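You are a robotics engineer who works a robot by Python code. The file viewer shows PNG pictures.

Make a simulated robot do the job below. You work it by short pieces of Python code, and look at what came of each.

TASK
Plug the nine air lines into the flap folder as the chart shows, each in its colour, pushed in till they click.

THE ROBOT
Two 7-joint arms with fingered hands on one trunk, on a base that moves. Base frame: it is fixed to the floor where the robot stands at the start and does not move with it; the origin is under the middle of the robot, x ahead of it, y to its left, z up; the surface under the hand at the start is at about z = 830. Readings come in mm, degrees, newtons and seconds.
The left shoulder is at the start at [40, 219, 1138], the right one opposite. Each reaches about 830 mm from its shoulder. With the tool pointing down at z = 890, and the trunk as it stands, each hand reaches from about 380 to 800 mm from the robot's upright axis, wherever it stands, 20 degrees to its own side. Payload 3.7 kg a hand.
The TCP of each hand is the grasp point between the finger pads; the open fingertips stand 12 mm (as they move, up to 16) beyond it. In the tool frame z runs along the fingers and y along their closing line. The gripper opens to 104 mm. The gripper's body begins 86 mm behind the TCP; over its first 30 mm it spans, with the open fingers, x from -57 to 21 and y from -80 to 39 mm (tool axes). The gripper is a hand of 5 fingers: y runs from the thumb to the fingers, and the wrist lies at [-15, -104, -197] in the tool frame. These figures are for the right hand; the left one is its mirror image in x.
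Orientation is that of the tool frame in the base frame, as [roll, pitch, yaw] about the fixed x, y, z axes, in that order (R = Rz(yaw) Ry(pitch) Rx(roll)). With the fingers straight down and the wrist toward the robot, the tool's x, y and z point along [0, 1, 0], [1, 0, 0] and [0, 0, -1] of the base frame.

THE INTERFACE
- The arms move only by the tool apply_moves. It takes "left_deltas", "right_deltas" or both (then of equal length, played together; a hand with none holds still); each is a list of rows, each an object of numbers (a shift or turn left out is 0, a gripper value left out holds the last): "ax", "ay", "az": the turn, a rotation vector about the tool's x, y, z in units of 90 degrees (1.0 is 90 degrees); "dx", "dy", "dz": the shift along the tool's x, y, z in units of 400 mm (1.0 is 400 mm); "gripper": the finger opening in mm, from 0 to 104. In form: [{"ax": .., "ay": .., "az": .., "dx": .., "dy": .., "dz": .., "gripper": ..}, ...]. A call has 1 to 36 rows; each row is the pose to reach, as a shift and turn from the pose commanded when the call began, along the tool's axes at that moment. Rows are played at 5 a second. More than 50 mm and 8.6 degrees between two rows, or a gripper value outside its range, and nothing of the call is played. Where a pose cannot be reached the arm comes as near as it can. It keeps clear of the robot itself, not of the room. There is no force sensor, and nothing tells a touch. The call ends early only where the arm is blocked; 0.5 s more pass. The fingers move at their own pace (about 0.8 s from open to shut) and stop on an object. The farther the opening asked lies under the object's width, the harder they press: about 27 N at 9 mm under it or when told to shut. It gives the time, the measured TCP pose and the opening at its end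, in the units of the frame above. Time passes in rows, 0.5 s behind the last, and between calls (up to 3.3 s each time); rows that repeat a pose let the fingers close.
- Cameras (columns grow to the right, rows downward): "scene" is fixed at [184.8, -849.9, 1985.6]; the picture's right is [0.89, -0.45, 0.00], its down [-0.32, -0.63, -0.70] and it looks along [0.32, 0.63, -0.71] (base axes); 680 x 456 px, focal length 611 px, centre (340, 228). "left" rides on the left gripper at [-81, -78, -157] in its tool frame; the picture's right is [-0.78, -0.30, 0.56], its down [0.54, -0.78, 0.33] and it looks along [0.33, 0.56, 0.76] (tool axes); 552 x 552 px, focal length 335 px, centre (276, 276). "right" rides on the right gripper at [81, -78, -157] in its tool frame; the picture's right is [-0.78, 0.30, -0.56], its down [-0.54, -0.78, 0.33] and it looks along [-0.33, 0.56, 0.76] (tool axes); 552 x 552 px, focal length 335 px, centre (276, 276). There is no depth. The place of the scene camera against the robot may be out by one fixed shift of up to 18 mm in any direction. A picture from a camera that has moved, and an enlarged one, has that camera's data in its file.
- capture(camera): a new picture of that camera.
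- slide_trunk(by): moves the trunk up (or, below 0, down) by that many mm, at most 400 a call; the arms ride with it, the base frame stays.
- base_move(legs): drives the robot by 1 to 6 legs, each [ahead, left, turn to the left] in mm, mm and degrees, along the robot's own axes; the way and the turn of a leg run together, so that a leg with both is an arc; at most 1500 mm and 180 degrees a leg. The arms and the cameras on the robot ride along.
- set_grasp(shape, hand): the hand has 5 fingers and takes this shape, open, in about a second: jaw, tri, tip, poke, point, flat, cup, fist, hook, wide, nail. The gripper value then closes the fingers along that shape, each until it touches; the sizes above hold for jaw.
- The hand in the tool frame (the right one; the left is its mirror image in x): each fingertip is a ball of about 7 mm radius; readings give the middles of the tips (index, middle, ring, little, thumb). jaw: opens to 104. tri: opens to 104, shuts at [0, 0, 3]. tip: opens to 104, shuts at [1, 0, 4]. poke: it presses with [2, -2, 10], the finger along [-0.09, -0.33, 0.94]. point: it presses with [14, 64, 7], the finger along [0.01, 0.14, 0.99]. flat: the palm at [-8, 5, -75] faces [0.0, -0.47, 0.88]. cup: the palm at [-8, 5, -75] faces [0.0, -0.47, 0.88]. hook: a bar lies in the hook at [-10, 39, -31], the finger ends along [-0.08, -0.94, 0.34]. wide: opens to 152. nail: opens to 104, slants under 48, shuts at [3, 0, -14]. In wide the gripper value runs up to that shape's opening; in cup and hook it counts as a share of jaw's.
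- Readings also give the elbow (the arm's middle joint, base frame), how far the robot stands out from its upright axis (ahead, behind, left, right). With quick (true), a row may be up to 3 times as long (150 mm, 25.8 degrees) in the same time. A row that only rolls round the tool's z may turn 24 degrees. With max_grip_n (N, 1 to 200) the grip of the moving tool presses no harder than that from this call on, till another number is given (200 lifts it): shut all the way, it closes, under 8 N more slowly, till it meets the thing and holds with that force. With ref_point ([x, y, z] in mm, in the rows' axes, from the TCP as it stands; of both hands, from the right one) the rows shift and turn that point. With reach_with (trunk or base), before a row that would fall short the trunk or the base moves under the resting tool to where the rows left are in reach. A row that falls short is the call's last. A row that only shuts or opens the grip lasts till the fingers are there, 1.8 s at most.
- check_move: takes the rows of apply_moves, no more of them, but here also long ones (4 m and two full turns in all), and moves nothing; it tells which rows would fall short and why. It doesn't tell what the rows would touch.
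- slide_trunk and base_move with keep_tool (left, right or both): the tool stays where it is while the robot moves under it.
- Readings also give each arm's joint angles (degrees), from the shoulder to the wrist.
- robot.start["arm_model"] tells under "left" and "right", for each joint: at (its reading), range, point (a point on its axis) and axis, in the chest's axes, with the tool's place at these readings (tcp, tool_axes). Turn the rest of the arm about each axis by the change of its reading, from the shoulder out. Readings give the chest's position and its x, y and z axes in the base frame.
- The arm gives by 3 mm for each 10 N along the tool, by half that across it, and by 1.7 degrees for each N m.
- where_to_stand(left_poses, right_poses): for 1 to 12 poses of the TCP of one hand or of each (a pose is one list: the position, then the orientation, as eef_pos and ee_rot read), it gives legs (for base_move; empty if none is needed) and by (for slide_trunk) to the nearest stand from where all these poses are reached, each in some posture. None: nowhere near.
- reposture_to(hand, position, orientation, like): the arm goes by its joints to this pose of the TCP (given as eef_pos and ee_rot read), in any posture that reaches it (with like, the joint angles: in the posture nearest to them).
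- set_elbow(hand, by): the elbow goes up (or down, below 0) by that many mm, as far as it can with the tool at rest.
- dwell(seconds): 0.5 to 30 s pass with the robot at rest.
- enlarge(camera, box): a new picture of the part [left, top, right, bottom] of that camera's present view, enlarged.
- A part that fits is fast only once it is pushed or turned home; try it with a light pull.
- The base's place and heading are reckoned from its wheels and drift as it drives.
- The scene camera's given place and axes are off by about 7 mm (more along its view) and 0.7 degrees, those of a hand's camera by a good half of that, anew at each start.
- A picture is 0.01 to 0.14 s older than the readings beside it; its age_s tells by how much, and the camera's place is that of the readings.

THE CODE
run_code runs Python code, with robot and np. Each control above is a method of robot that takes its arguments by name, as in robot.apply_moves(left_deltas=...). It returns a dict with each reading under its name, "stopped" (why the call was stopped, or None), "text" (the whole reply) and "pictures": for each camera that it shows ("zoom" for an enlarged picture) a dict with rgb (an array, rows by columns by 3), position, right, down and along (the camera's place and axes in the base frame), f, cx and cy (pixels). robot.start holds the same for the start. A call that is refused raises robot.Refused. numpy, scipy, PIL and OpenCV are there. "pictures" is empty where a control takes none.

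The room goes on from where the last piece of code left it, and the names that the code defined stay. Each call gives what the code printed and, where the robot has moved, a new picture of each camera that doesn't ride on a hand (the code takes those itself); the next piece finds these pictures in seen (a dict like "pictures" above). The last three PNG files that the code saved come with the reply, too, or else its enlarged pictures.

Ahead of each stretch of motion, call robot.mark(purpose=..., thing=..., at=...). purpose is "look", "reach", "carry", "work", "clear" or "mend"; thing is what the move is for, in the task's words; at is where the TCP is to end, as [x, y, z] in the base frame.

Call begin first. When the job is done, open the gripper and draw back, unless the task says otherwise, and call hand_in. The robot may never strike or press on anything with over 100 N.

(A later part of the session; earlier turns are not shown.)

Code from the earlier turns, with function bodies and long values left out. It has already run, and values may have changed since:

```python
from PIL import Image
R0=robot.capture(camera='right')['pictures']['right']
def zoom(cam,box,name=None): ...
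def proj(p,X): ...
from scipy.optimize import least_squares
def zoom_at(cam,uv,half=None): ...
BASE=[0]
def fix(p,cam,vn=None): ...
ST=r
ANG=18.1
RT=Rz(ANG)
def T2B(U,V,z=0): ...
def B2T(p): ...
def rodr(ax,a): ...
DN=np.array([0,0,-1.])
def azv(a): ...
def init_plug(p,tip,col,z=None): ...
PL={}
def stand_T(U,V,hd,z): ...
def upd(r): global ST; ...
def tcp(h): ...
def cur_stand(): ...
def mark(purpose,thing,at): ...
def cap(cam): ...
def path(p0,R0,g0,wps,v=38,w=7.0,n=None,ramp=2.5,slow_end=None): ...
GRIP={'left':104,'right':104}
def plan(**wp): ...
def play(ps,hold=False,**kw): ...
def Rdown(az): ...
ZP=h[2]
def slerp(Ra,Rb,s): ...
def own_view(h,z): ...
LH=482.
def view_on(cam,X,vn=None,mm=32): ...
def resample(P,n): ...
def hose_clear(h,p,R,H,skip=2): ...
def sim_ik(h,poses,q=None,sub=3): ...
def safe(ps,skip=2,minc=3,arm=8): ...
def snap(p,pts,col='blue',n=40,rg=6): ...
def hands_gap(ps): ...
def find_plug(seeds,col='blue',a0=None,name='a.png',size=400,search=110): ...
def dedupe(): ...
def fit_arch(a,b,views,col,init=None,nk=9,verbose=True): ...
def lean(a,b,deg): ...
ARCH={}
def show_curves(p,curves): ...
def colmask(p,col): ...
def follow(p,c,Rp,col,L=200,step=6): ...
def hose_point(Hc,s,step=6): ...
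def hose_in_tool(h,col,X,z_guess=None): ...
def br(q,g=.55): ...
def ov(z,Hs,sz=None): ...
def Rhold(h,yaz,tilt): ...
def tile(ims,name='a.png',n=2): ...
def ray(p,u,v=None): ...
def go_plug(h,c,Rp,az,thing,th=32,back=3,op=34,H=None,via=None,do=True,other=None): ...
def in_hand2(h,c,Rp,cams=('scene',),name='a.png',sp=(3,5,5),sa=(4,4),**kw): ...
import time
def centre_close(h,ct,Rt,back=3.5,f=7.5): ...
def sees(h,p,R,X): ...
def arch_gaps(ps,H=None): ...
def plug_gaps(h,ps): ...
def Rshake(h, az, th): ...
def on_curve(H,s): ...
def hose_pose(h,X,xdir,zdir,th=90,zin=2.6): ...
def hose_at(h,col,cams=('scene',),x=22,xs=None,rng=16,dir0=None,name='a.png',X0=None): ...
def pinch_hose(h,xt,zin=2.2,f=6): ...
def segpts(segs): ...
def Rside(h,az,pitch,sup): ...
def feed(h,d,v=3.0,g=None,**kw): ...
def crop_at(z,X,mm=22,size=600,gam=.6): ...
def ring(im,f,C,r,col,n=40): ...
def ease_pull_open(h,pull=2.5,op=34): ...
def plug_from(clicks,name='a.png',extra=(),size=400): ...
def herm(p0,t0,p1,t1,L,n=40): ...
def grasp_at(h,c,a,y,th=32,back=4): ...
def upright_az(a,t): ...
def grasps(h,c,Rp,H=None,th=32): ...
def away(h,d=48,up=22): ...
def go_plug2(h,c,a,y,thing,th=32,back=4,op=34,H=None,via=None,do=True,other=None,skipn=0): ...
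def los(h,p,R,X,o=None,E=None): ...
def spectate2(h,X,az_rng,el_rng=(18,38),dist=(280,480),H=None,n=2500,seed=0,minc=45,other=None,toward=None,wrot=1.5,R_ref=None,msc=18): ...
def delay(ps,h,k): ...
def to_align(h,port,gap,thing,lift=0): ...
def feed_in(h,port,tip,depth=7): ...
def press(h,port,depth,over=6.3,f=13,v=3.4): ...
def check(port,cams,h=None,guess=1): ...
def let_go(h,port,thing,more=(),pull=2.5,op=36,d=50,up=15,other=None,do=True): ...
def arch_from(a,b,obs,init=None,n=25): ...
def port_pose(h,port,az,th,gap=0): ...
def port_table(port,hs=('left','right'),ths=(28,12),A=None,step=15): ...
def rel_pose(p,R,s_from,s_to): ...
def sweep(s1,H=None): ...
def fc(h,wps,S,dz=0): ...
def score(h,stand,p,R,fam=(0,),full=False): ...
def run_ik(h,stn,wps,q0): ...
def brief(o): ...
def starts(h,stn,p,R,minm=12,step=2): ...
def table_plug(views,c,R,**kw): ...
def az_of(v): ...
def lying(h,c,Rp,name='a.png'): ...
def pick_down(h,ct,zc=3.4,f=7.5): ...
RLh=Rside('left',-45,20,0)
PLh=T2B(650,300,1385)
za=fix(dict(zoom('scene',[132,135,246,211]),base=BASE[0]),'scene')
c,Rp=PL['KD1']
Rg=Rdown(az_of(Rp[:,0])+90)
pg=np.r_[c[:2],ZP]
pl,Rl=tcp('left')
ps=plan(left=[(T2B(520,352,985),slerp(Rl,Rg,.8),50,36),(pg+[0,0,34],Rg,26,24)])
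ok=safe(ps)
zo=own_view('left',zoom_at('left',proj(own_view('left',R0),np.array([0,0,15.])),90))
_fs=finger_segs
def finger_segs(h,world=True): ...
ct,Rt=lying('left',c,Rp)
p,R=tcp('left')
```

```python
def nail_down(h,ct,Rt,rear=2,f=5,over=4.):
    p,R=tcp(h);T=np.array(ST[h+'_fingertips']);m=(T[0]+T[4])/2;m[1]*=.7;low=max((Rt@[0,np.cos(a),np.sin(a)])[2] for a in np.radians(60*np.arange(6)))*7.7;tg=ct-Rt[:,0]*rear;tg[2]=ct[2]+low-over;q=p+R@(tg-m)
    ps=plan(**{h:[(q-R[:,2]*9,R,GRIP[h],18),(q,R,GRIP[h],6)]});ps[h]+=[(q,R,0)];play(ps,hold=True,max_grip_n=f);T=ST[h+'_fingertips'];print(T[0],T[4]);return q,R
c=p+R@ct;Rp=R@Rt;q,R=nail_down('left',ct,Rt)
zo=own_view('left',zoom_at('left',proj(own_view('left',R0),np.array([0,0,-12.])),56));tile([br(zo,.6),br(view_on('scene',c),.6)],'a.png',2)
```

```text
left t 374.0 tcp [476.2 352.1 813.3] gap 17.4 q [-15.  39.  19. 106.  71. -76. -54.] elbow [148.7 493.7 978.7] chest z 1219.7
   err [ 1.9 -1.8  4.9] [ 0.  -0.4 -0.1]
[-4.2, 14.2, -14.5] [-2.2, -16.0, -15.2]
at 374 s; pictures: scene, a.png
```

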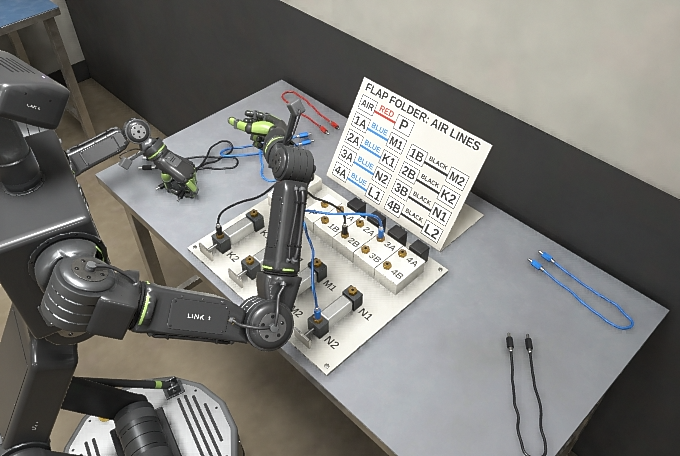

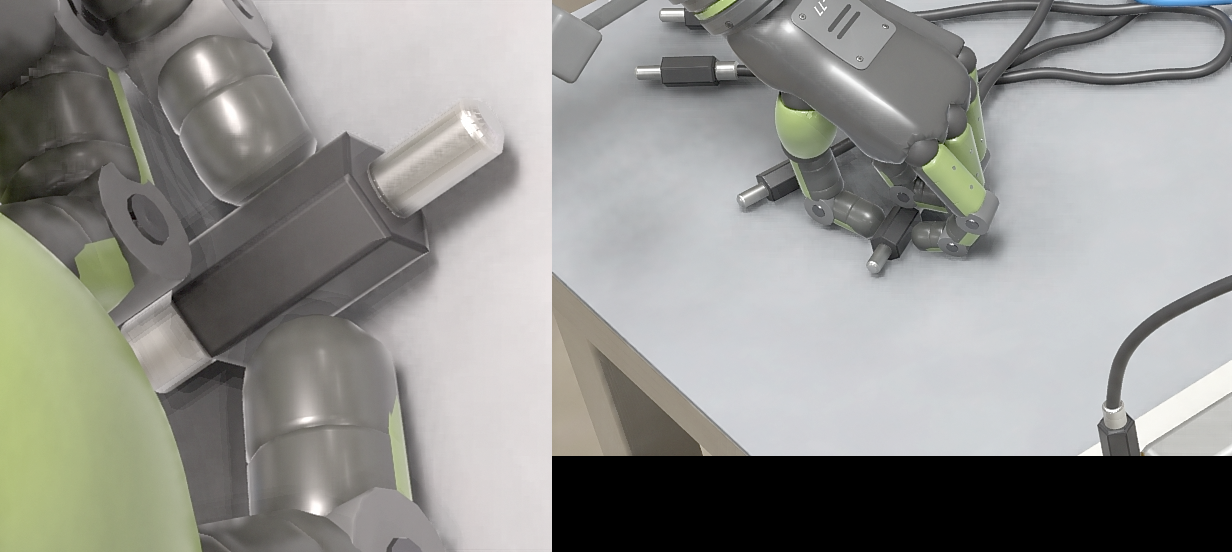

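```python
mark('carry','black air line 1B-M2',PLh)
ps={'left':[(q+[0,0,d_],R,0) for d_ in (3,6,10,17,25,33,41,47)]};play(ps);print(ST['left_fingertips'])
p,R=tcp('left');zo=own_view('left',zoom_at('left',proj(own_view('left',R0),np.array([0,0,-12.])),56));tile([br(zo,.6),br(view_on('scene',p),.6)],'a.png',2)
```

```text
left t 376.7 tcp [475.7 355.4 854.7] gap 9.4 q [-15.  41.  22. 111.  73. -81. -48.] elbow [156.5 500.6 988.4] chest z 1218.7
   err [ 1.4  1.5 -0.7] [ 0.1 -0.1  0. ]
[[-4.0, 10.9, -13.4], [9.4, -3.1, -57.0], [25.4, -6.1, -63.6], [36.4, -5.8, -68.7], [-2.2, -14.0, -14.6]]
at 377 s; pictures: scene, a.png
```

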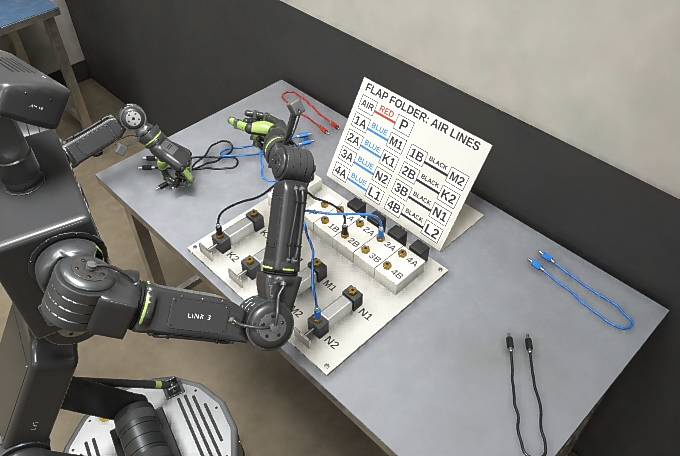

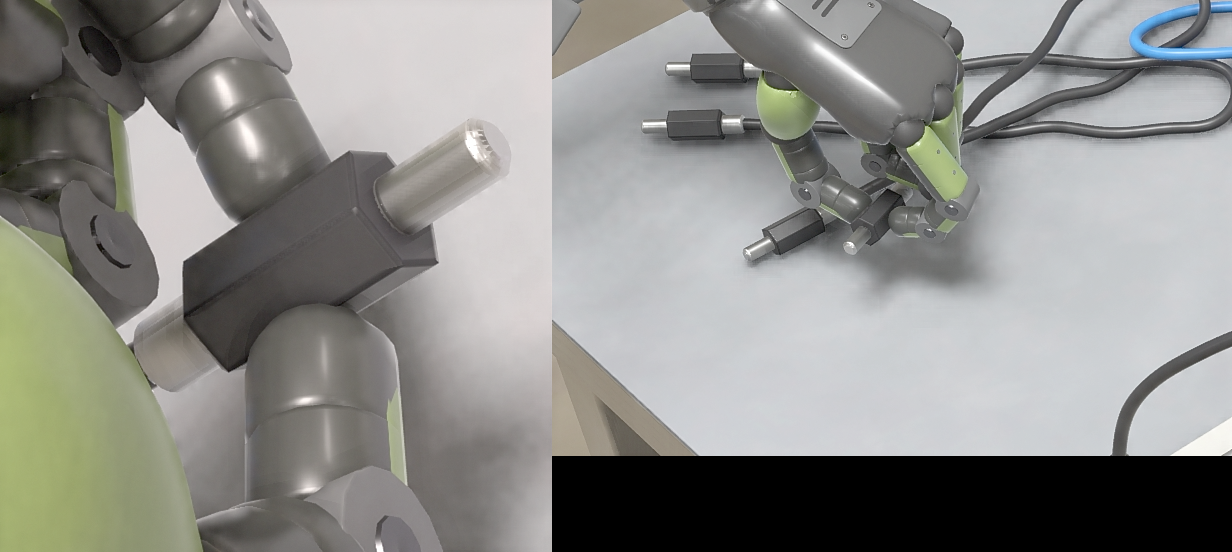

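```python
pl,Rl=tcp('left')
w1=[(pl+T2B(15,4,0)+[0,0,55],Rl,0,14),(T2B(570,380,1030),slerp(Rl,RLh,.25),0,22),(T2B(680,385,1180),slerp(Rl,RLh,.6),0,22)]
ps=plan(left=w1,w=5.5);ok=safe(ps,skip=5,minc=-2);print(hands_gap(ps),arch_gaps(ps))
if ok and hands_gap(ps)>30:
    play(ps);print(ST['left_fingertips']);tile([br(zoom('scene',[110,20,330,220]),.7),br(cap('right'),.8)],'a.png',2)
```

```text
left 22 rows {'table': 44, 'board': 163, 'chart': 367, 'wall': 361, 'plugs': 224} arm 156 q [ 33.  54.  17.  89.  77. -74.  21.] elbow [ 317.  507. 1078.] margin 27 max j2 54
338 {}
left t 382.2 tcp [ 678.3  382.3 1181.4] gap 8.0 q [ 32.  54.  18.  91.  76. -74.  22.] elbow [ 314.4  508.  1079.2] chest z 1219.1
   err [-1.7 -2.7  1.4] [ 0.2 -0.2  0. ]
[[-4.0, 10.3, -13.6], [9.4, -3.1, -57.0], [24.9, -5.6, -64.8], [36.3, -7.4, -69.1], [-2.2, -14.0, -14.6]]
at 382 s; pictures: scene, a.png
```

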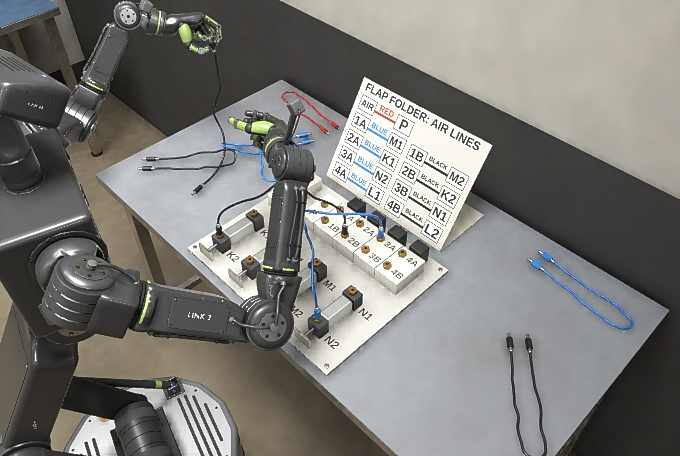

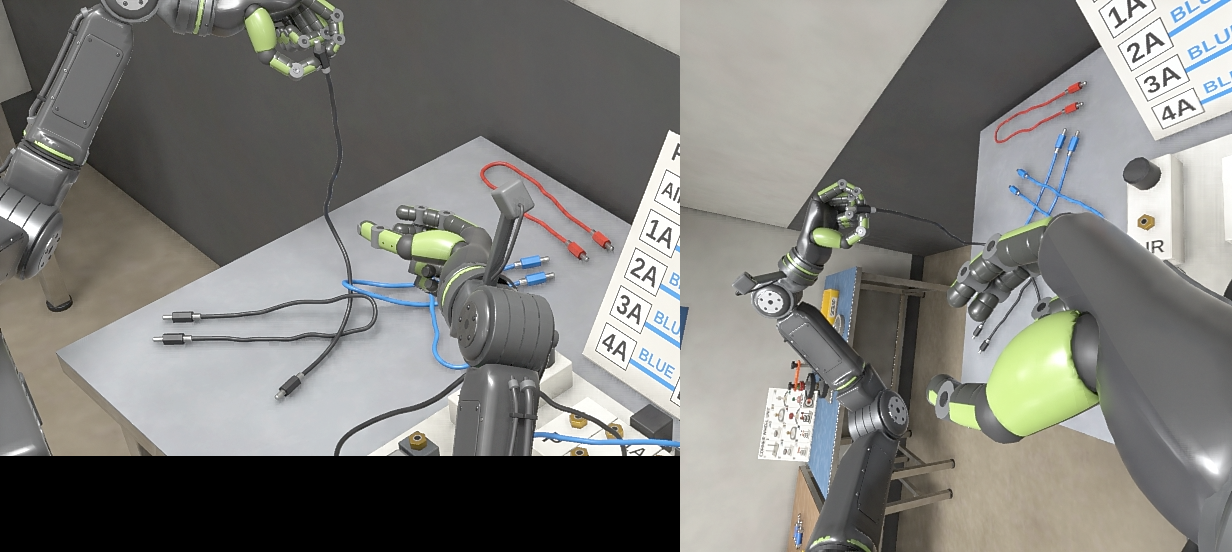

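```python
za=fix(dict(zoom('scene',[170,125,284,201]),base=BASE[0]),'scene');tile([br(za,.7).resize((1360,912),Image.BICUBIC)],'a.png',1)
```

```text
at 382 s; pictures: a.png
```

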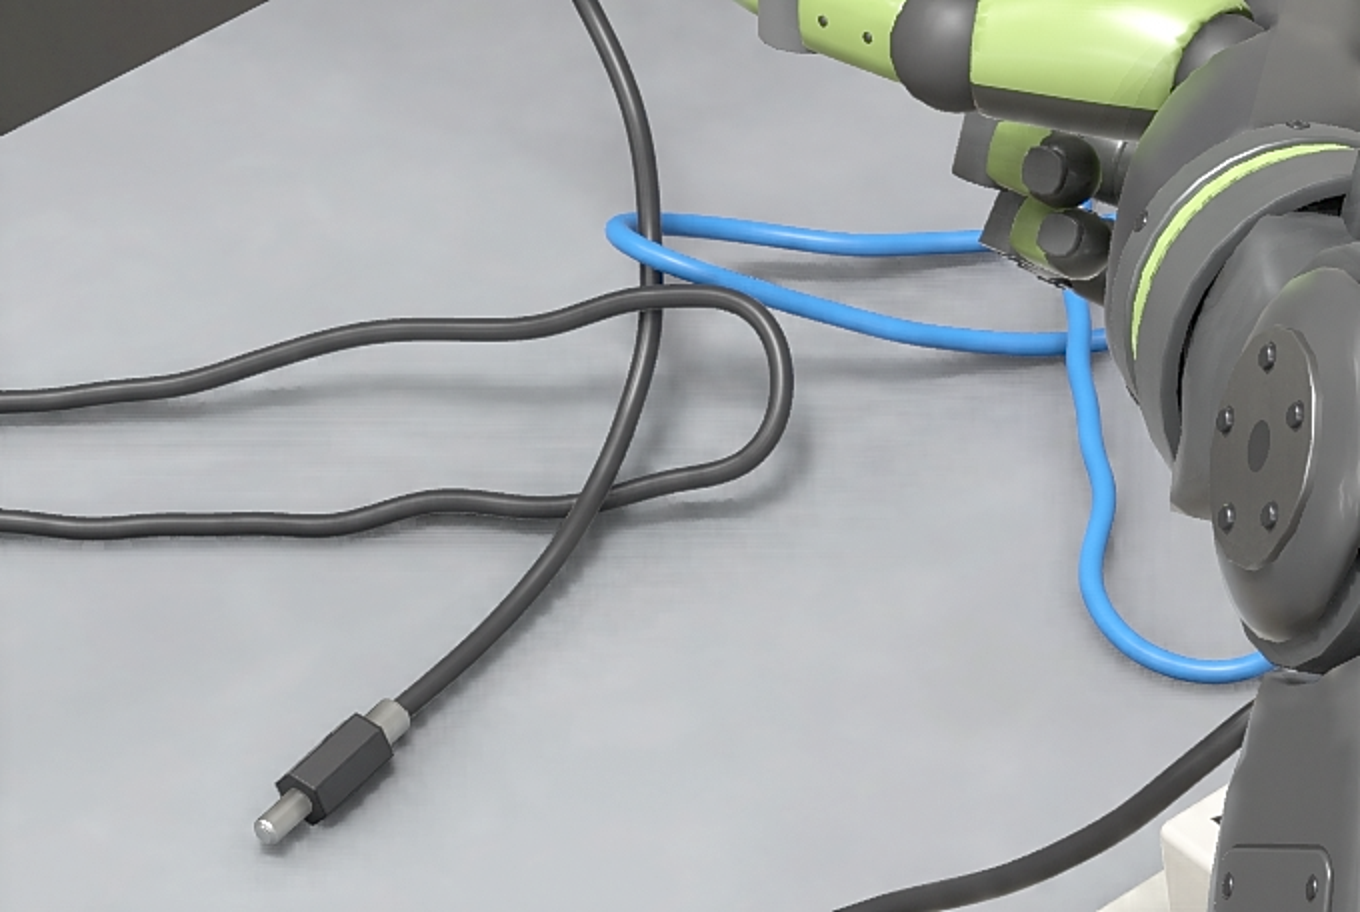

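```python
pl,Rl=tcp('left');RLh=Rside('left',-48,22,0)
ps=plan(left=[(T2B(655,383,1420),RLh,0,17)],w=5.5);ok=safe(ps)
if ok:
    play(ps);print(ST['left_fingertips']);tile([br(zoom('scene',[130,60,330,220]),.7),br(cap('right'),.8)],'a.png',2)
```

```text
left 17 rows {'table': 353, 'board': 381, 'chart': 381, 'wall': 355, 'plugs': 433} arm 197 q [ 77.  58.  -6.  96.  52. -93.  86.] elbow [ 375.  499. 1200.] margin 21 max j2 60
left t 385.9 tcp [ 655.9  383.5 1418.7] gap 8.4 q [ 77.  58.  -6.  96.  53. -94.  86.] elbow [ 373.3  500.7 1200.2] chest z 1219.1
   err [ 0.9  0.5 -1.3] [-0.2  0.4 -0.2]
[[-3.9, 9.1, -14.5], [9.4, -3.1, -57.0], [24.9, -5.6, -64.8], [37.1, -6.1, -69.3], [-3.4, -13.6, -15.1]]
at 387 s; pictures: scene, a.png
```

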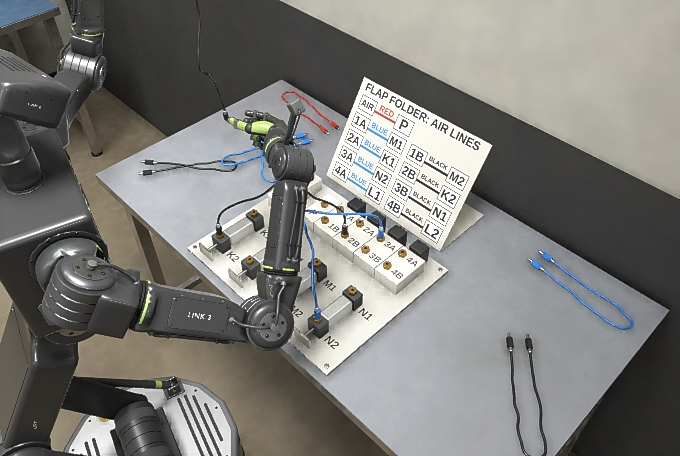

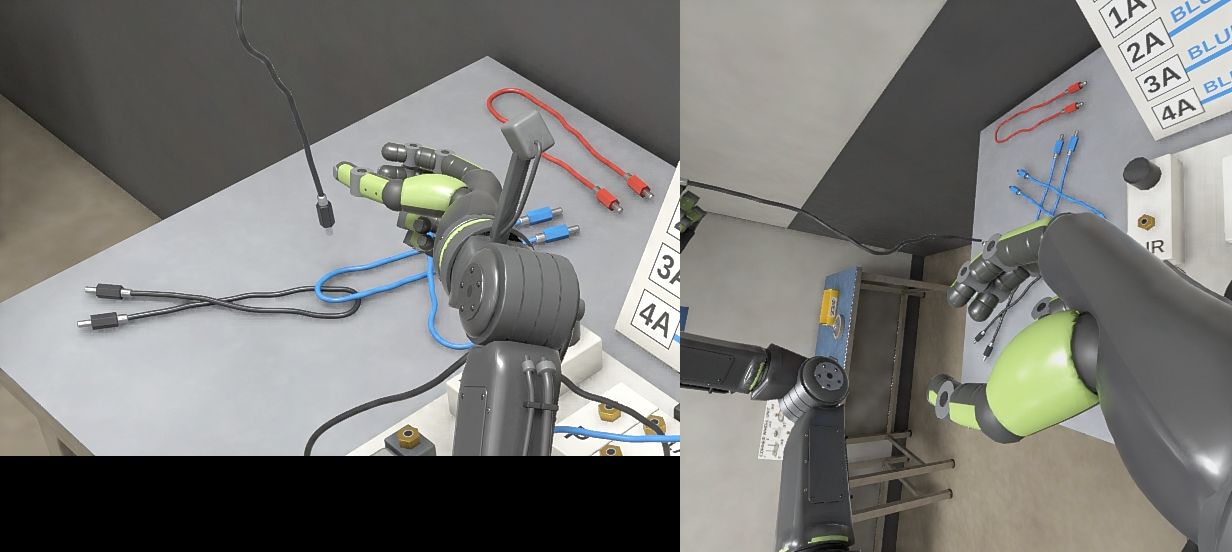

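```python
PLh=T2B(565,195,1400);print(proj(fix(cap('scene'),'scene'),PLh),proj(fix(cap('scene'),'scene'),PLh-[0,0,150]))
ps=plan(left=[(PLh,RLh,0,20)],ramp=5);ok=safe(ps);print(hands_gap(ps))
if ok and hands_gap(ps)>30: play(ps);print(ST['left_fingertips'])
```

```text
[210.6   6.3] [220.8  69.8]
left 16 rows {'table': 541, 'board': 500, 'chart': 501, 'wall': 394, 'plugs': 468} arm 316 q [  87.   43.  -24.  123.   44. -114.  118.] elbow [ 425.  429. 1225.] margin 1 max j2 57
212
left t 394.7 tcp [ 565.7  195.9 1400.7] gap 8.3 q [  97.   54.  -40.  124.   54. -104.  128.] elbow [ 393.1  476.4 1260.3] chest z 1221.2
   err [0.7 0.9 0.7] [ 0.2 -0.3  0. ]
[[-4.7, 9.6, -14.2], [9.4, -3.1, -57.0], [24.9, -5.6, -64.8], [37.1, -6.1, -69.3], [-1.4, -13.2, -15.1]]
at 395 s; pictures: scene
```

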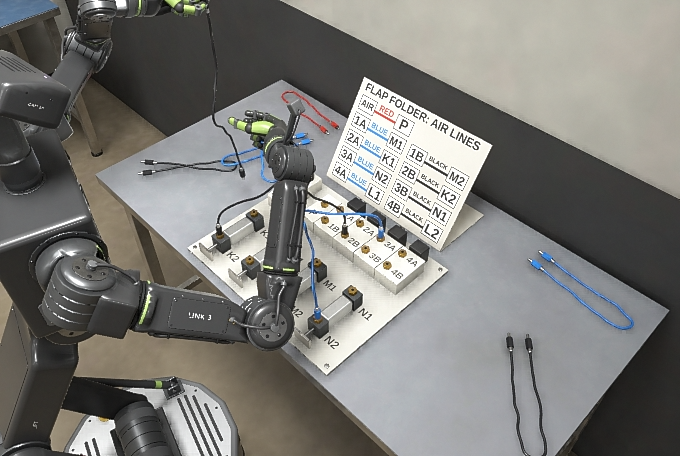

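```python
sf=fix(dict(zoom('scene',[120,0,360,200]),base=BASE[0]),'scene');rf=fix(cap('right'),'right');tile([br(sf,.7),br(rf,.7)],'a.png',2);print(ST['time'])
```

```text
394.7
at 396 s; pictures: a.png
```

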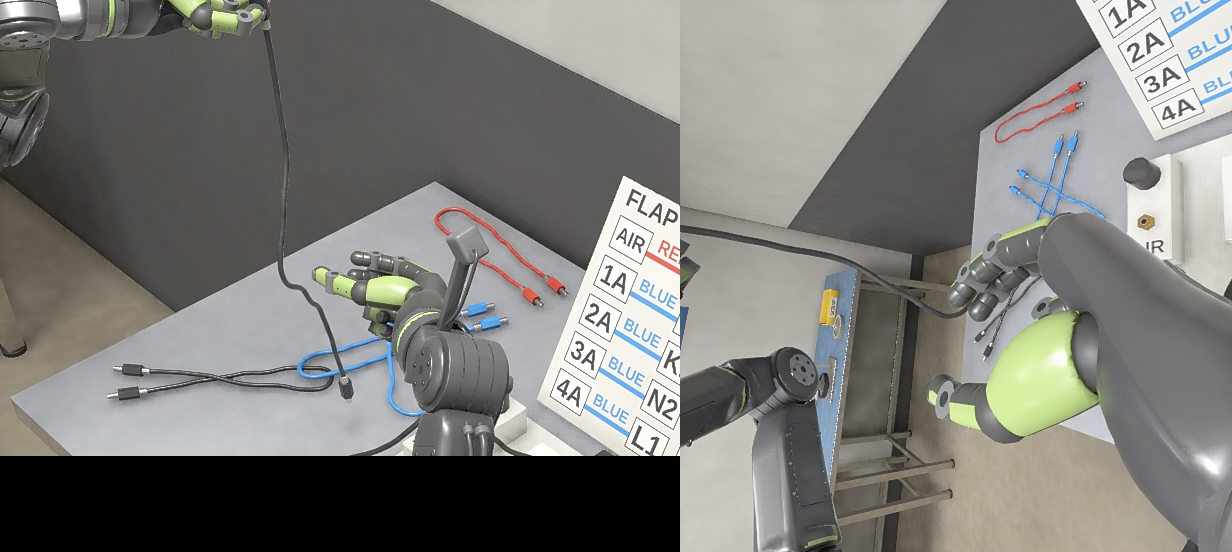

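```python
def hang_fit(p0,obs,L=None,end=None,n=25,t0=DN,init=None):
    """hose of known length from point p0 (free or fixed other end) through clicked polylines"""
    L=LH if L is None else L;pts=[resample(np.array(P,float),max(8,3*len(P))) for _,P in obs];P0=p0+np.outer(np.linspace(0,L*.96,n),t0) if init is None else resample(init,n)
    def res(x):
        P=x.reshape(-1,3);r=[(P[0]-p0)*.5,(np.linalg.norm(np.diff(P,axis=0),axis=1)-L/(n-1))*2,(np.diff(P,2,axis=0)*.25).ravel()]
        if end is not None: r.append((P[-1]-end)*.7)
        for (p,_),C in zip(obs,pts):
            q=P-p['position'];zc=np.maximum(q@p['along'],30);uv=np.c_[p['cx']+p['f']*(q@p['right'])/zc,p['cy']+p['f']*(q@p['down'])/zc];d=np.diff(uv,axis=0);t=np.clip(np.einsum('cij,ij->ci',C[:,None]-uv[None,:-1],d)/(d*d).sum(1),0,1)
            D=np.linalg.norm(C[:,None]-uv[None,:-1]-t[...,None]*d[None],axis=2);i=D.argmin(1);r.append(D.min(1)*zc[i]/p['f'])
        return np.concatenate(r)
    s=least_squares(res,P0.ravel(),max_nfev=40,diff_step=1e-5);P=s.x.reshape(-1,3);print('cost',round(s.cost),(P[::2]@RT).round().astype(int).tolist());return P
pl,Rl=tcp('left');lf=fix(cap('left'),'left');tile([br(lf,.7)],'a.png',1)
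p0=pl+Rl@np.array([-3,-2,-14.])+[0,0,-21]
Hq=hang_fit(p0,[(sf,snap(sf,np.array([(267,27),(276,80),(286,140),(285,200),(281,265),(290,285),(315,300),(328,335),(343,375)],float),'black',24,4)),(rf,snap(rf,np.array([(3,231),(60,238),(110,251),(160,258),(200,277),(235,303),(265,316),(285,310)],float),'black',20,5))])
```

```text
cost 51 [[558, 205, 1386], [561, 208, 1346], [559, 205, 1306], [558, 205, 1265], [551, 203, 1225], [531, 185, 1196], [511, 171, 1166], [522, 177, 1129], [546, 186, 1098], [563, 193, 1062], [574, 200, 1025], [583, 206, 986], [592, 211, 947]]
at 396 s; pictures: a.png
```

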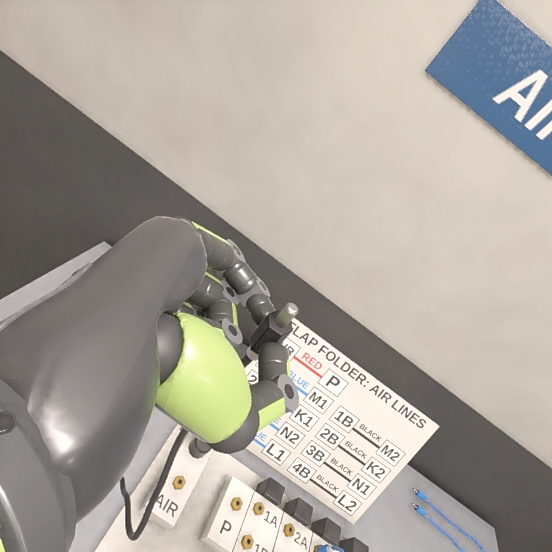

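```python
obs=[(sf,snap(sf,np.array([(267,27),(276,80),(286,140),(285,200),(281,265),(290,285),(315,300),(328,335),(343,375)],float),'black',24,4)),(rf,snap(rf,np.array([(3,231),(60,238),(110,251),(160,258),(200,277),(235,303),(265,316),(285,310)],float),'black',20,5)),(lf,[(183,432),(166,470),(149,510),(135,536),(129,518),(123,483)])]
Hq=hang_fit(p0,obs,init=Hq);Xh,th_=on_curve(Hq,138);print(B2T(Xh),B2T(th_*100));stn=stand_T(*cur_stand())
for az in (75,90,105,120):
  for th in (70,80,90):
    p,R=hose_pose('right',Xh,-th_,azv(az+ANG),th);print(az,th,int(score('right',stn,p,R)),hands_gap({'right':[(p,R)]}),end=' | ')
  print()
```

```text
cost 107 [[558, 204, 1388], [561, 208, 1348], [559, 205, 1308], [557, 201, 1268], [548, 194, 1230], [529, 183, 1196], [511, 174, 1163], [524, 178, 1126], [547, 196, 1099], [565, 203, 1064], [578, 207, 1026], [585, 210, 987], [592, 211, 947]]
[ 553.4  197.6 1251.6] [-22.  -18.7 -95.7]
75 70 17 44 | 75 80 25 71 | 75 90 26 99 | 
90 70 21 62 | 90 80 30 86 | 90 90 33 108 | 
105 70 13 75 | 105 80 22 98 | 105 90 29 108 | 
120 70 -9 83 | 120 80 1 106 | 120 90 8 109 |
at 396 s; pictures: none, as the robot has not moved
```

```python
def go_hose(h,Xh,tn,az,thing,th=90,H=None,via=None,other=None):
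    p,R=hose_pose(h,Xh,-tn,azv(az+ANG),th);ps=plan(**{h:(via or [])+[(p-R[:,2]*45,R,36,30),(p,R,32,14)],**(other or {})});ok=safe(ps);hg=hands_gap(ps);print(hg,arch_gaps(ps),None if H is None else [hose_clear(h,a,b,resample(H,100),2)[0] for a,b,_ in ps[h]])
    if ok and hg>15: mark('reach',thing,p);play(ps)
go_hose('right',Xh,th_,94,'black air line 1B-M2',H=Hq)
```

```text
right 11 rows {'table': 350, 'board': 296, 'chart': 385, 'wall': 453, 'plugs': 281} arm 155 q [ 69.  -1. -48.  88.  64. -54.  93.] elbow [ 326. -195. 1121.] margin 21 max j2 18
108 {} [137, 124, 105, 86, 70, 59, 49, 36, 25, 18, 16]
right t 398.9 tcp [ 553.1  195.5 1252.6] gap 33.1 q [ 71.   0. -50.  89.  66. -52.  95.] elbow [ 322.7 -203.5 1128.5] chest z 1219.0
   err [-0.5  0.4  0.6] [ 0.2 -0.1 -0.1]
at 399 s; pictures: scene
```

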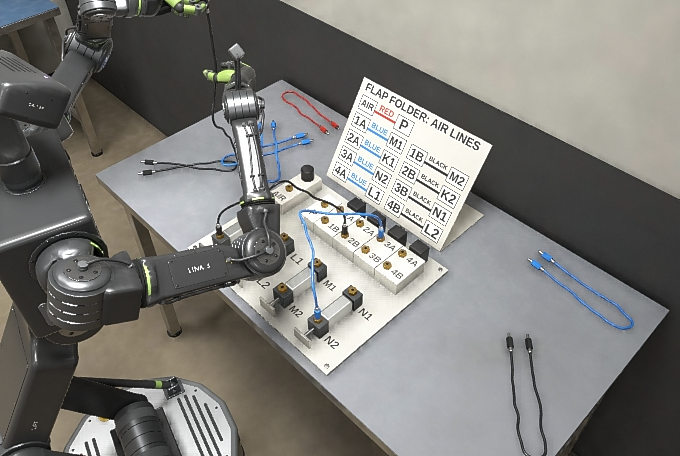

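```python
xt,dt=hose_at('right','black',('scene',))
```

```text
hose at y,z [-5.2 -4.8] slopes [0.1 0.1] score [34. 30.]
at 399 s; pictures: a.png
```

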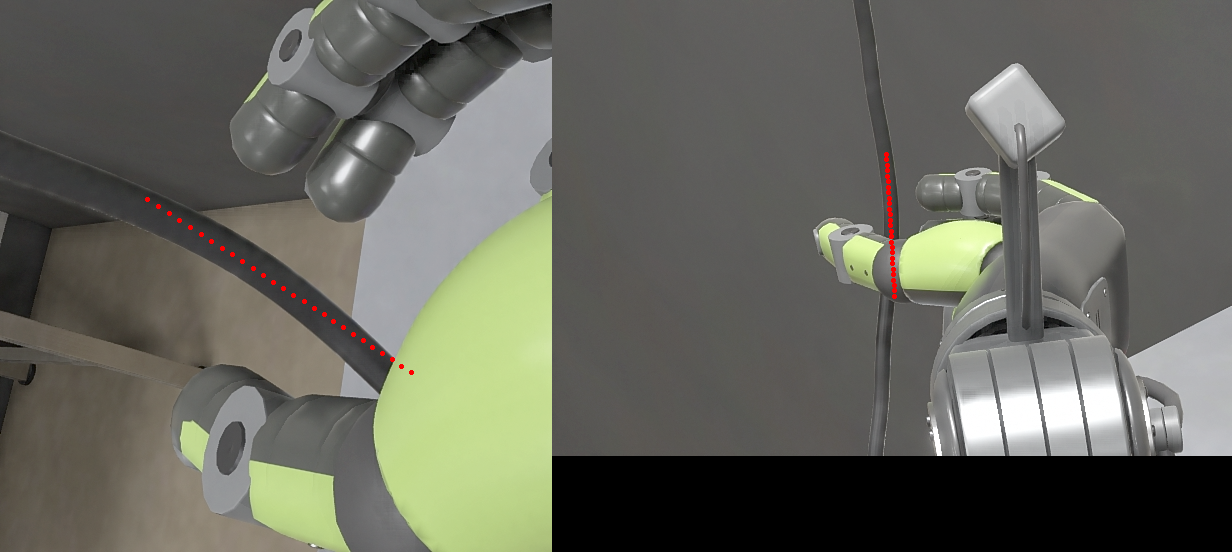

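```python
p,R=tcp('right');print(proj(fix(cap('left'),'left'),p));xt,dt=hose_at('right','black',('scene','left'))
```

```text
[178.3 445.8]
hose at y,z [-3.2 -1.4] slopes [ 0. -0.] score [36. 25. 42.]
at 399 s; pictures: a.png
```

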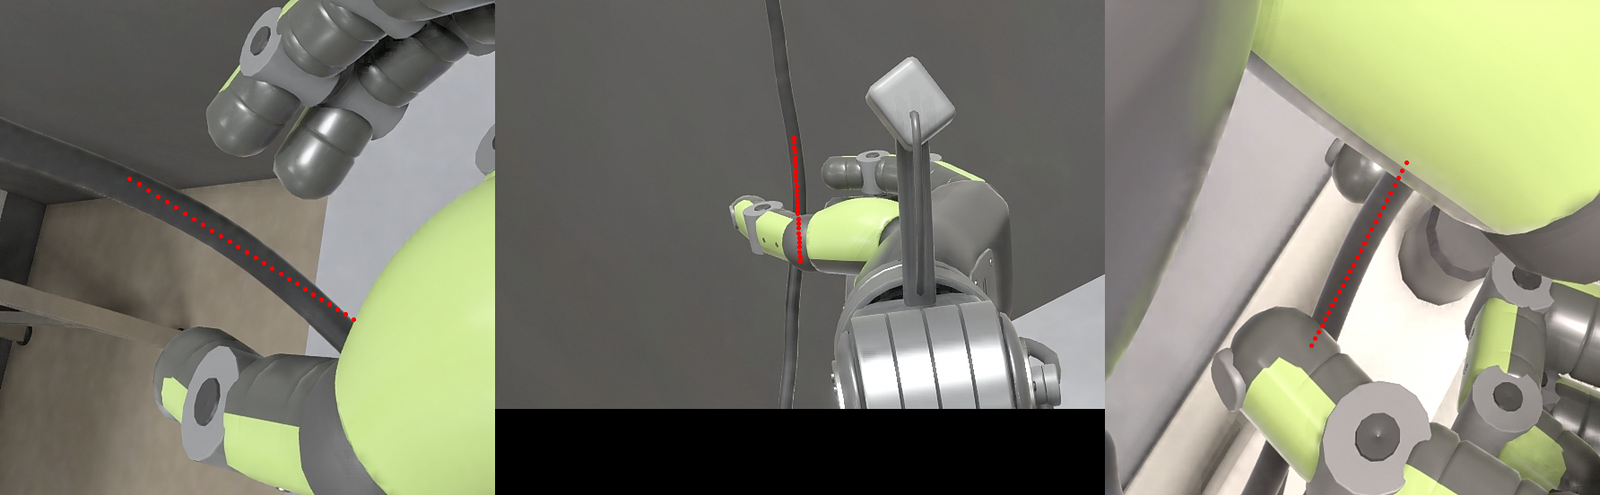

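```python
pinch_hose('right',xt,zin=2.0)
stn=stand_T(*cur_stand());ql=np.array(ST['left_joint angles']);Rm=port_pose('left','M2',-105,30)[1];pl,Rl=tcp('left')
tail=[(T2B(426,-136,1050),Rm),port_pose('left','M2',-105,30),(T2B(600,-80,1150),port_pose('left','1B',-140,30)[1]@rodr(np.array([1.,0,0]),-.7)),port_pose('left','1B',-145,20)]
for via in ([(T2B(560,290,1300),slerp(Rl,Rm,.3)),(T2B(560,280,1100),Rm),(T2B(500,180,1070),Rm)],[(T2B(520,260,1380),Rl),(T2B(520,200,1200),slerp(Rl,Rm,.5)),(T2B(480,60,1110),Rm),(T2B(440,-50,1090),Rm)],[(T2B(560,300,1380),Rl),(T2B(600,300,1200),Rl),(T2B(600,200,1130),slerp(Rl,Rm,.6)),(T2B(480,60,1110),Rm),(T2B(440,-50,1090),Rm)]):
    print(brief(run_ik('left',stn,via+tail,ql)))
```

```text
right t 400.6 tcp [ 550.2  193.1 1252.8] gap 0.0 q [ 71.   1. -50.  90.  66. -53.  95.] elbow [ 322.3 -207.4 1127.6] chest z 1219.0
[11.3, 4.8, 5.0] [-7.3, 5.0, 4.7] [0.9, -13.3, 4.2]
[94,15,E1240] [97,19,E1218] [87,12,E1193] [76,8,E1111] [16,27,E1040] [38,30,E1163] [38,41,E1150]
[71,11,E1238] [87,4,E1222] [83,4,E1156] [47,11,E1139] [25,17,E1119] [16,27,E1046] [38,30,E1170] [38,39,E1154]
[79,12,E1230] [97,8,E1244] [96,9,E1193] [77,11,E1169] [49,11,E1152] [26,17,E1132] [16,27,E1057] [38,30,E1179] [39,28,E1158]
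at 401 s; pictures: scene
```

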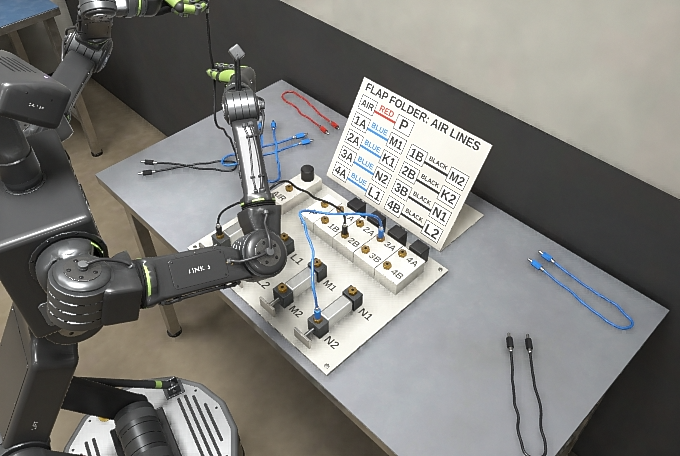

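```python
pl,Rl=tcp('left');q1=pl-Rl[:,2]*70;q2=T2B(545,335,1385);R2=Rside('left',-60,35,0)
ps={'left':[(pl,Rl,25),(pl,Rl,48)]+path(pl,Rl,48,[(q1,Rl,55,24),(q2,R2,70,28)])};ok=safe(ps);print(hands_gap(ps))
o=sim_ik('left',ps['left']);wps=[(T2B(545,260,1210),slerp(R2,Rm,.6)),(T2B(470,65,1115),Rm),(T2B(440,-50,1090),Rm)]
print('as is',brief(run_ik('left',stn,wps+tail,o[-1][0])))
for q in starts('left',stn,q2,R2,5,2): print(q.round().astype(int),brief(run_ik('left',stn,[(q2,R2)]+wps+tail,q)))
```

```text
left 12 rows {'table': 539, 'board': 501, 'chart': 504, 'wall': 484, 'plugs': 469} arm 357 q [ 89.  78. -26. 111.  82. -94.  92.] elbow [ 295.  564. 1236.] margin 6 max j2 77
108
as is [90,21,E1229] [87,9,E1157] [48,10,E1137] [25,17,E1118] [16,27,E1045] [38,30,E1168] [38,40,E1153]
[ 88  78 -25 111  82 -93  92] [78,21,E1236] [90,21,E1229] [87,9,E1157] [48,10,E1137] [25,17,E1117] [16,27,E1045] [38,30,E1168] [38,40,E1153]
[  77   63   -2  111   71 -110   88] [62,5,E1206] [63,7,E1093] [54,9,E1063] [32,10,E1054] [15,14,E1043] [12,21,E983] [32,30,E1101] [34,40,E1112]
at 404 s; pictures: scene
```

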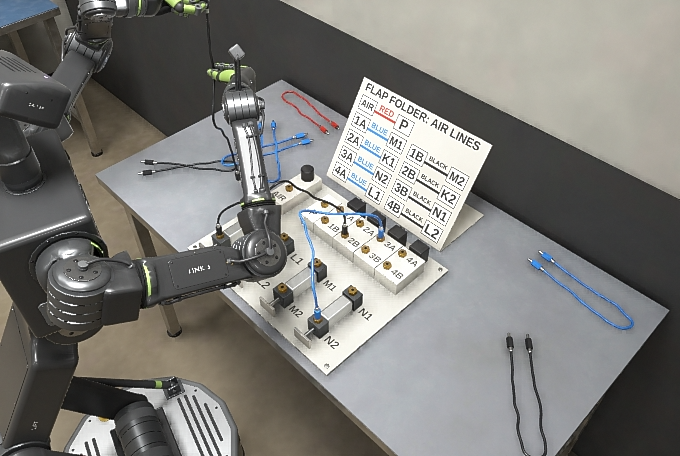

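```python
g=np.random.default_rng(0);res=[];t0=time.time()
for i in range(60):
    a=(T2B(g.uniform(520,700),g.uniform(290,380),g.uniform(1200,1400)),Rside('left',g.uniform(-60,-20),g.uniform(0,35),g.uniform(-25,15)));b=(T2B(g.uniform(500,650),g.uniform(150,260),g.uniform(1130,1250)),slerp(a[1],Rm,g.uniform(.2,.7)))
    o=run_ik('left',stn,[(q1,Rl),a,b,(T2B(470,65,1115),Rm),(T2B(440,-50,1090),Rm)],ql);res.append((max(k[1] for k in o)-.5*min(min(k[2] for k in o),15)+50*(max(k[3] for k in o)>2),a,b,o))
res.sort(key=lambda r:r[0]);print(time.time()-t0)
for r in res[:5]: print(B2T(r[1][0]).round(),B2T(r[1][1][:,2]*100).round(),B2T(r[2][0]).round(),brief(r[3]))
```

```text
6.696413516998291
[ 687.  333. 1379.] [ 67. -59. -45.] [ 606.  185. 1237.] [60,7,E1269] [67,10,E1226] [69,16,E1192] [67,9,E1167] [49,10,E1148]
[ 671.  358. 1338.] [ 80. -35. -48.] [ 612.  160. 1181.] [60,7,E1269] [73,9,E1220] [73,13,E1177] [61,9,E1177] [50,10,E1158]
[ 589.  319. 1399.] [ 84. -46. -29.] [ 632.  160. 1215.] [60,7,E1269] [71,9,E1235] [73,15,E1191] [63,9,E1176] [50,10,E1157]
[ 693.  354. 1396.] [ 66. -50. -57.] [ 617.  248. 1206.] [60,7,E1269] [62,8,E1267] [75,15,E1202] [75,9,E1168] [49,10,E1148]
[ 681.  294. 1240.] [ 73. -50. -46.] [ 529.  163. 1191.] [60,7,E1269] [71,9,E1191] [75,6,E1199] [69,6,E1170] [49,10,E1151]
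at 404 s; pictures: none, as the robot has not moved
```

```python
_,a,b,_=res[2]
ps={'left':[(pl,Rl,25),(pl,Rl,48)]+path(pl,Rl,48,[(q1,Rl,60,24),(*a,100,28)])};ok=safe(ps);print(hands_gap(ps))
if ok:
    mark('clear','upper plug of the black line 1B-M2',a[0]);play(ps);upd(robot.set_grasp(shape='tri',hand='left'));GRIP['left']=104;print(ST['right_fingertips'])
    pr_,Rr_=tcp('right');qr=np.array(ST['right_joint angles'])
    for az,pt,su in ((118,-3,55),(105,-5,55),(105,-15,45),(95,-15,45),(110,-20,55)):
        RH=Rside('right',az,pt,su);print(az,pt,su,brief(run_ik('right',stn,[(T2B(490,165,1400),slerp(Rr_,RH,.5)),(T2B(432,-45,1415),RH),(T2B(450,-130,1385),RH),(T2B(460,-150,1185),RH)],qr)))
    tile([br(cap('left'),.8),br(cap('right'),.8)],'a.png',2)
```

```text
left 12 rows {'table': 536, 'board': 501, 'chart': 504, 'wall': 472, 'plugs': 469} arm 354 q [ 90.  71. -39. 127.  43. -97. 125.] elbow [ 328.  543. 1235.] margin 6 max j2 71
108
left t 408.7 tcp [ 588.8  317.  1398.3] gap 94.4 q [ 96.  72. -44. 127.  44. -97. 127.] elbow [ 323.5  546.1 1242.7] chest z 1217.2
   err [ 0.1 -2.3 -0.5] [-0.4  0.1  0. ]
[[10.5, 3.5, 4.9], [-8.7, 5.4, 4.6], [-25.1, -5.6, -65.0], [-36.7, -5.0, -70.8], [0.2, -10.2, 4.6]]
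118 -3 55 [0,20,E1242] [16,9,E1236] [22,1,E1232] [29,1,E1102]
105 -5 55 [0,22,E1230] [20,17,E1213] [26,9,E1199] [31,10,E1069]
105 -15 45 [0,22,E1203] [20,24,E1161] [26,21,E1149] [28,21,E1030]
95 -15 45 [0,23,E1199] [23,25,E1154] [29,26,E1135] [30,27,E1012]
110 -20 55 [0,21,E1207] [18,23,E1166] [23,14,E1159] [26,13,E1045]
at 411 s; pictures: scene, a.png
```

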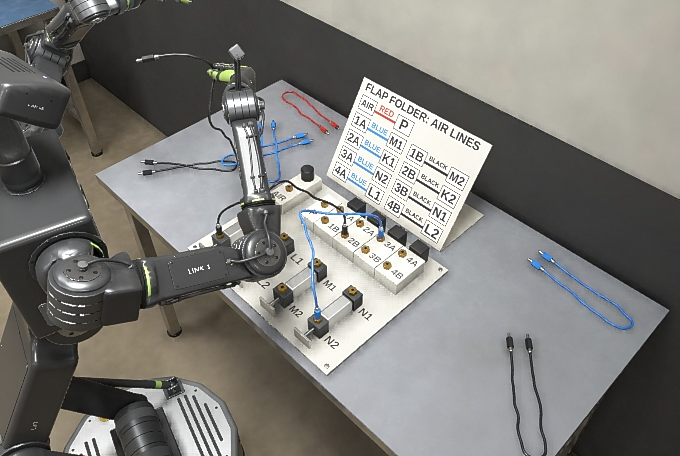

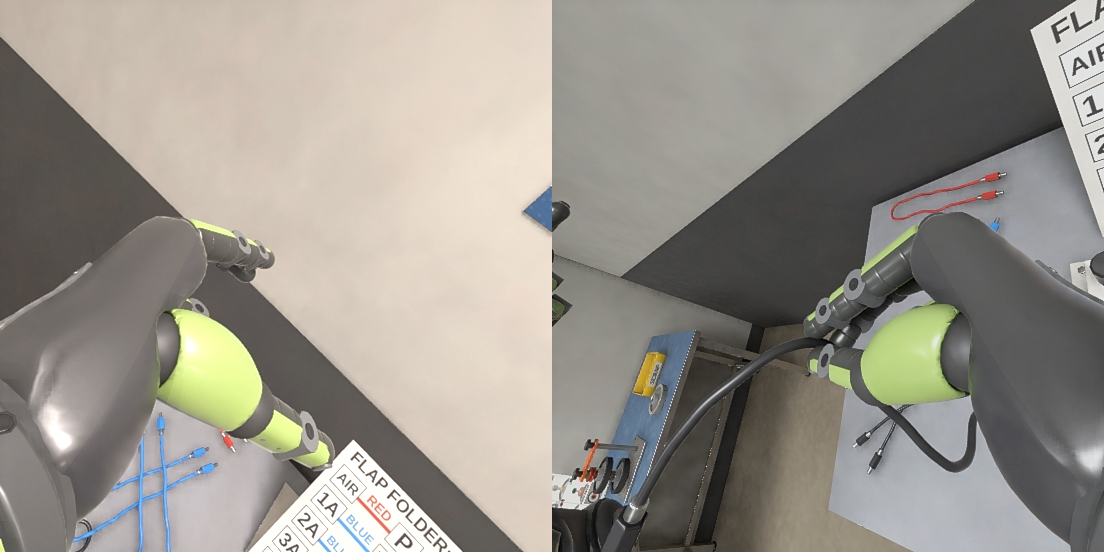

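```python
RH=Rside('right',100,-14,50);PH=T2B(428,-45,1418);pre=T2B(475,75,1120)
pR=path(pr_,Rr_,0,[(T2B(510,178,1375),slerp(Rr_,RH,.4),0,22),(T2B(445,100,1420),slerp(Rr_,RH,.8),0,22),(PH,RH,0,18)],ramp=4)
pLf=path(*tcp('left'),104,[(T2B(630,250,1280),slerp(a[1],b[1],.5),60,26),(*b,40,26),(pre,Rm,34,24)])
ps=delay({'right':pR,'left':pLf},'left',8);ok=safe(ps);hg=hands_gap(ps);print(hg,arch_gaps(ps))
Ar=np.array([q+[0,0,-345] for q,_,_ in ps['right']]);print('A to arches',[int(np.linalg.norm(Ar[:,None]-A[None],axis=2).min()) for A in ARCH.values()],[hose_clear('left',p,R,q+np.outer(np.linspace(0,340,30),DN),0)[0] for (p,R,_),(q,_,_) in zip(ps['left'],ps['right'])])
if ok and hg>30: mark('carry','black air line 1B-M2',PH);play(ps);print(ST['right_fingertips']);tile([br(cap('left'),.8),br(cap('right'),.8)],'a.png',2)
```

```text
right 29 rows {'table': 382, 'board': 328, 'chart': 395, 'wall': 465, 'plugs': 307} arm 172 q [ 77.  21. -16.  96. 108. -87. 126.] elbow [ 285. -320. 1169.] margin 21 max j2 21
left 29 rows {'table': 302, 'board': 249, 'chart': 330, 'wall': 399, 'plugs': 203} arm 314 q [ 80.  58. -64. 133.  68. -72.  86.] elbow [ 385.  489. 1196.] margin 10 max j2 77
102 {}
A to arches [113, 71] [165, 157, 145, 132, 121, 115, 111, 111, 115, 128, 138, 139, 144, 152, 161, 167, 169, 170, 172, 175, 175, 171, 163, 152, 141, 132, 124, 117, 115]
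right t 418.7 tcp [ 429.2  -45.8 1417.1] gap 0.0 q [ 81.  31. -28.  96. 118. -77. 122.] elbow [ 255.8 -358.2 1193.4] chest z 1219.1
   err [ 1.2 -0.8 -0.9] [-0.  -0.   0.1]
left t 418.7 tcp [ 476.4   78.1 1118.3] gap 34.9 q [ 81.  59. -64. 134.  68. -71.  86.] elbow [ 381.5  492.6 1198. ] chest z 1219.1
   err [ 1.4  3.1 -1.7] [ 0.1 -0.2  0.1]
[[10.5, 3.5, 4.9], [-8.7, 5.4, 4.6], [-25.1, -5.6, -65.0], [-36.7, -5.0, -70.8], [0.2, -10.2, 4.6]]
at 419 s; pictures: scene, a.png
```

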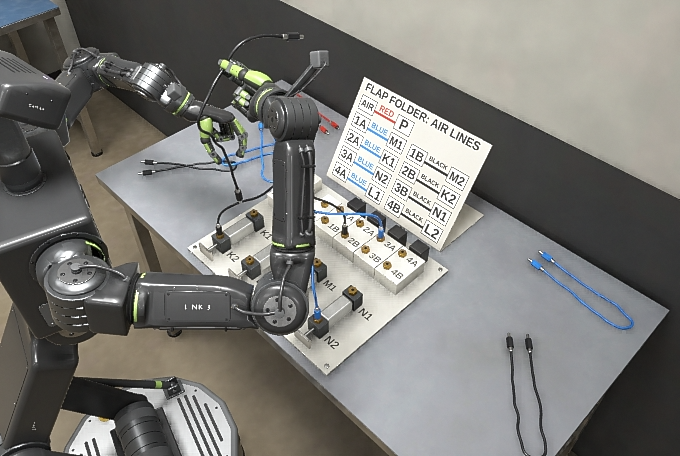

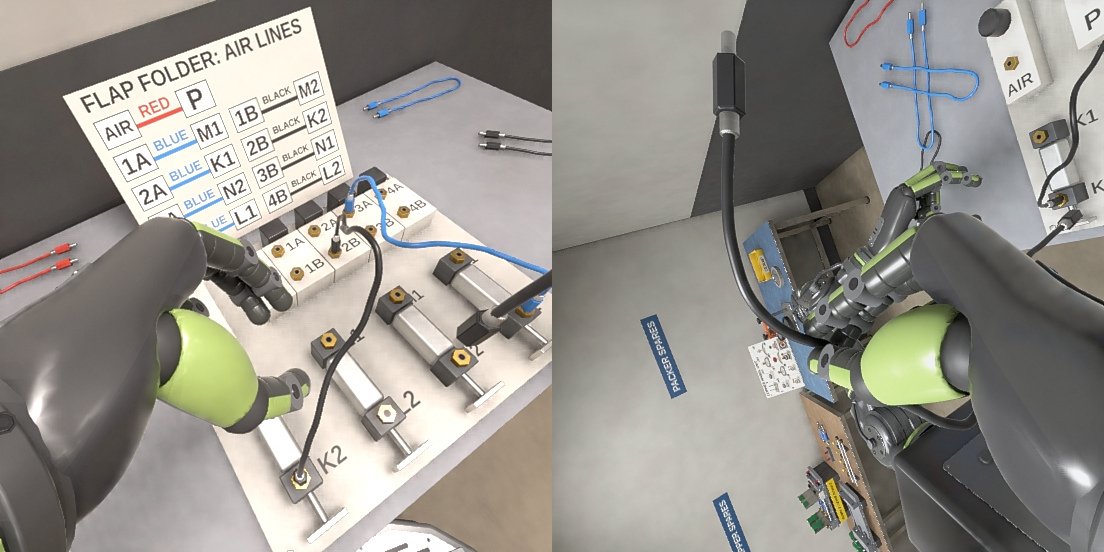

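```python
cA,RA=find_plug({'left':(478,326),'scene':(239,196),'right':(518,218)},'black',search=70);ys=grasps('left',cA,RA)
```

```text
right sees ['K1', 'AIR'] corr [-0.1, -0.11, -0.23, -0.07, 0.03, 0.05] maxres px 0.0
blob [ 422.7  -25.8 1099.1] [1.4, 0.6, 1.8] plug [ 422.1  -24.3 1104.9] axis [0.11, 0.07, -0.99] score [93. 89. 85.] flats [-171, -111, -51, 9, 69, 129]
1 az -81 reach 7 hands 95 hose None room 203 {}
2 az -141 reach 23 hands 110 hose None room 210 {}
3 az 159 reach 30 hands 76 hose None room 210 {}
at 425 s; pictures: a.png
```

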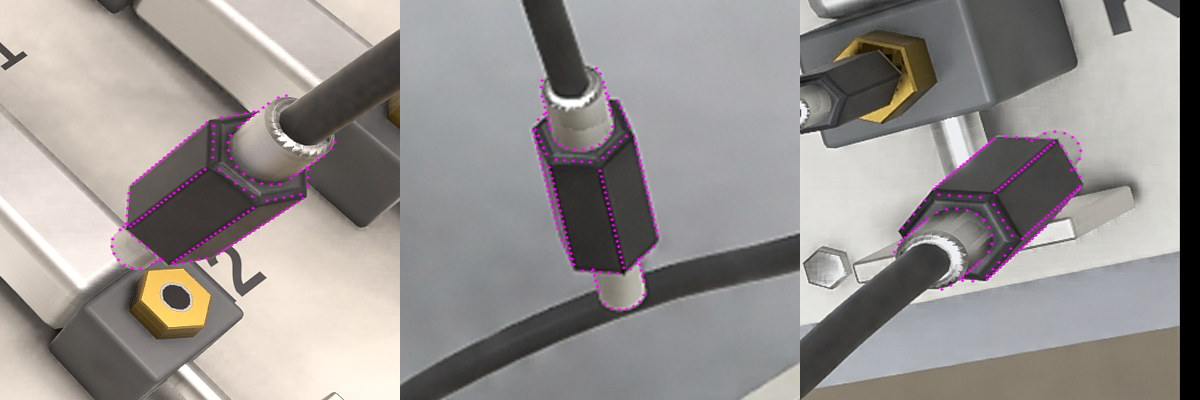

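```python
pr_,Rr_=tcp('right');Hl=herm(cA-RA[:,0]*23,-RA[:,0],pr_,Rr_[:,0],345)
p,R,ps=go_plug2('left',cA,RA[:,0],ys[2],'lower plug of the black line 1B-M2',H=Hl)
```

```text
left 11 rows {'table': 297, 'board': 243, 'chart': 404, 'wall': 535, 'plugs': 202} arm 299 q [ 82.  39. -68. 120.  82. -65.  53.] elbow [ 437.  398. 1193.] margin 11 max j2 58
hands 110 {} [109, 101, 89, 76, 62, 51, 44, 34, 24, 15, 12]
left t 427.8 tcp [ 421.8  -24.6 1113.1] gap 34.9 q [ 82.  39. -68. 121.  81. -66.  54.] elbow [ 438.2  395.1 1194.6] chest z 1221.5
   err [-0.9 -0.8  1.4] [-0.   0.3  0.4]
at 428 s; pictures: scene
```

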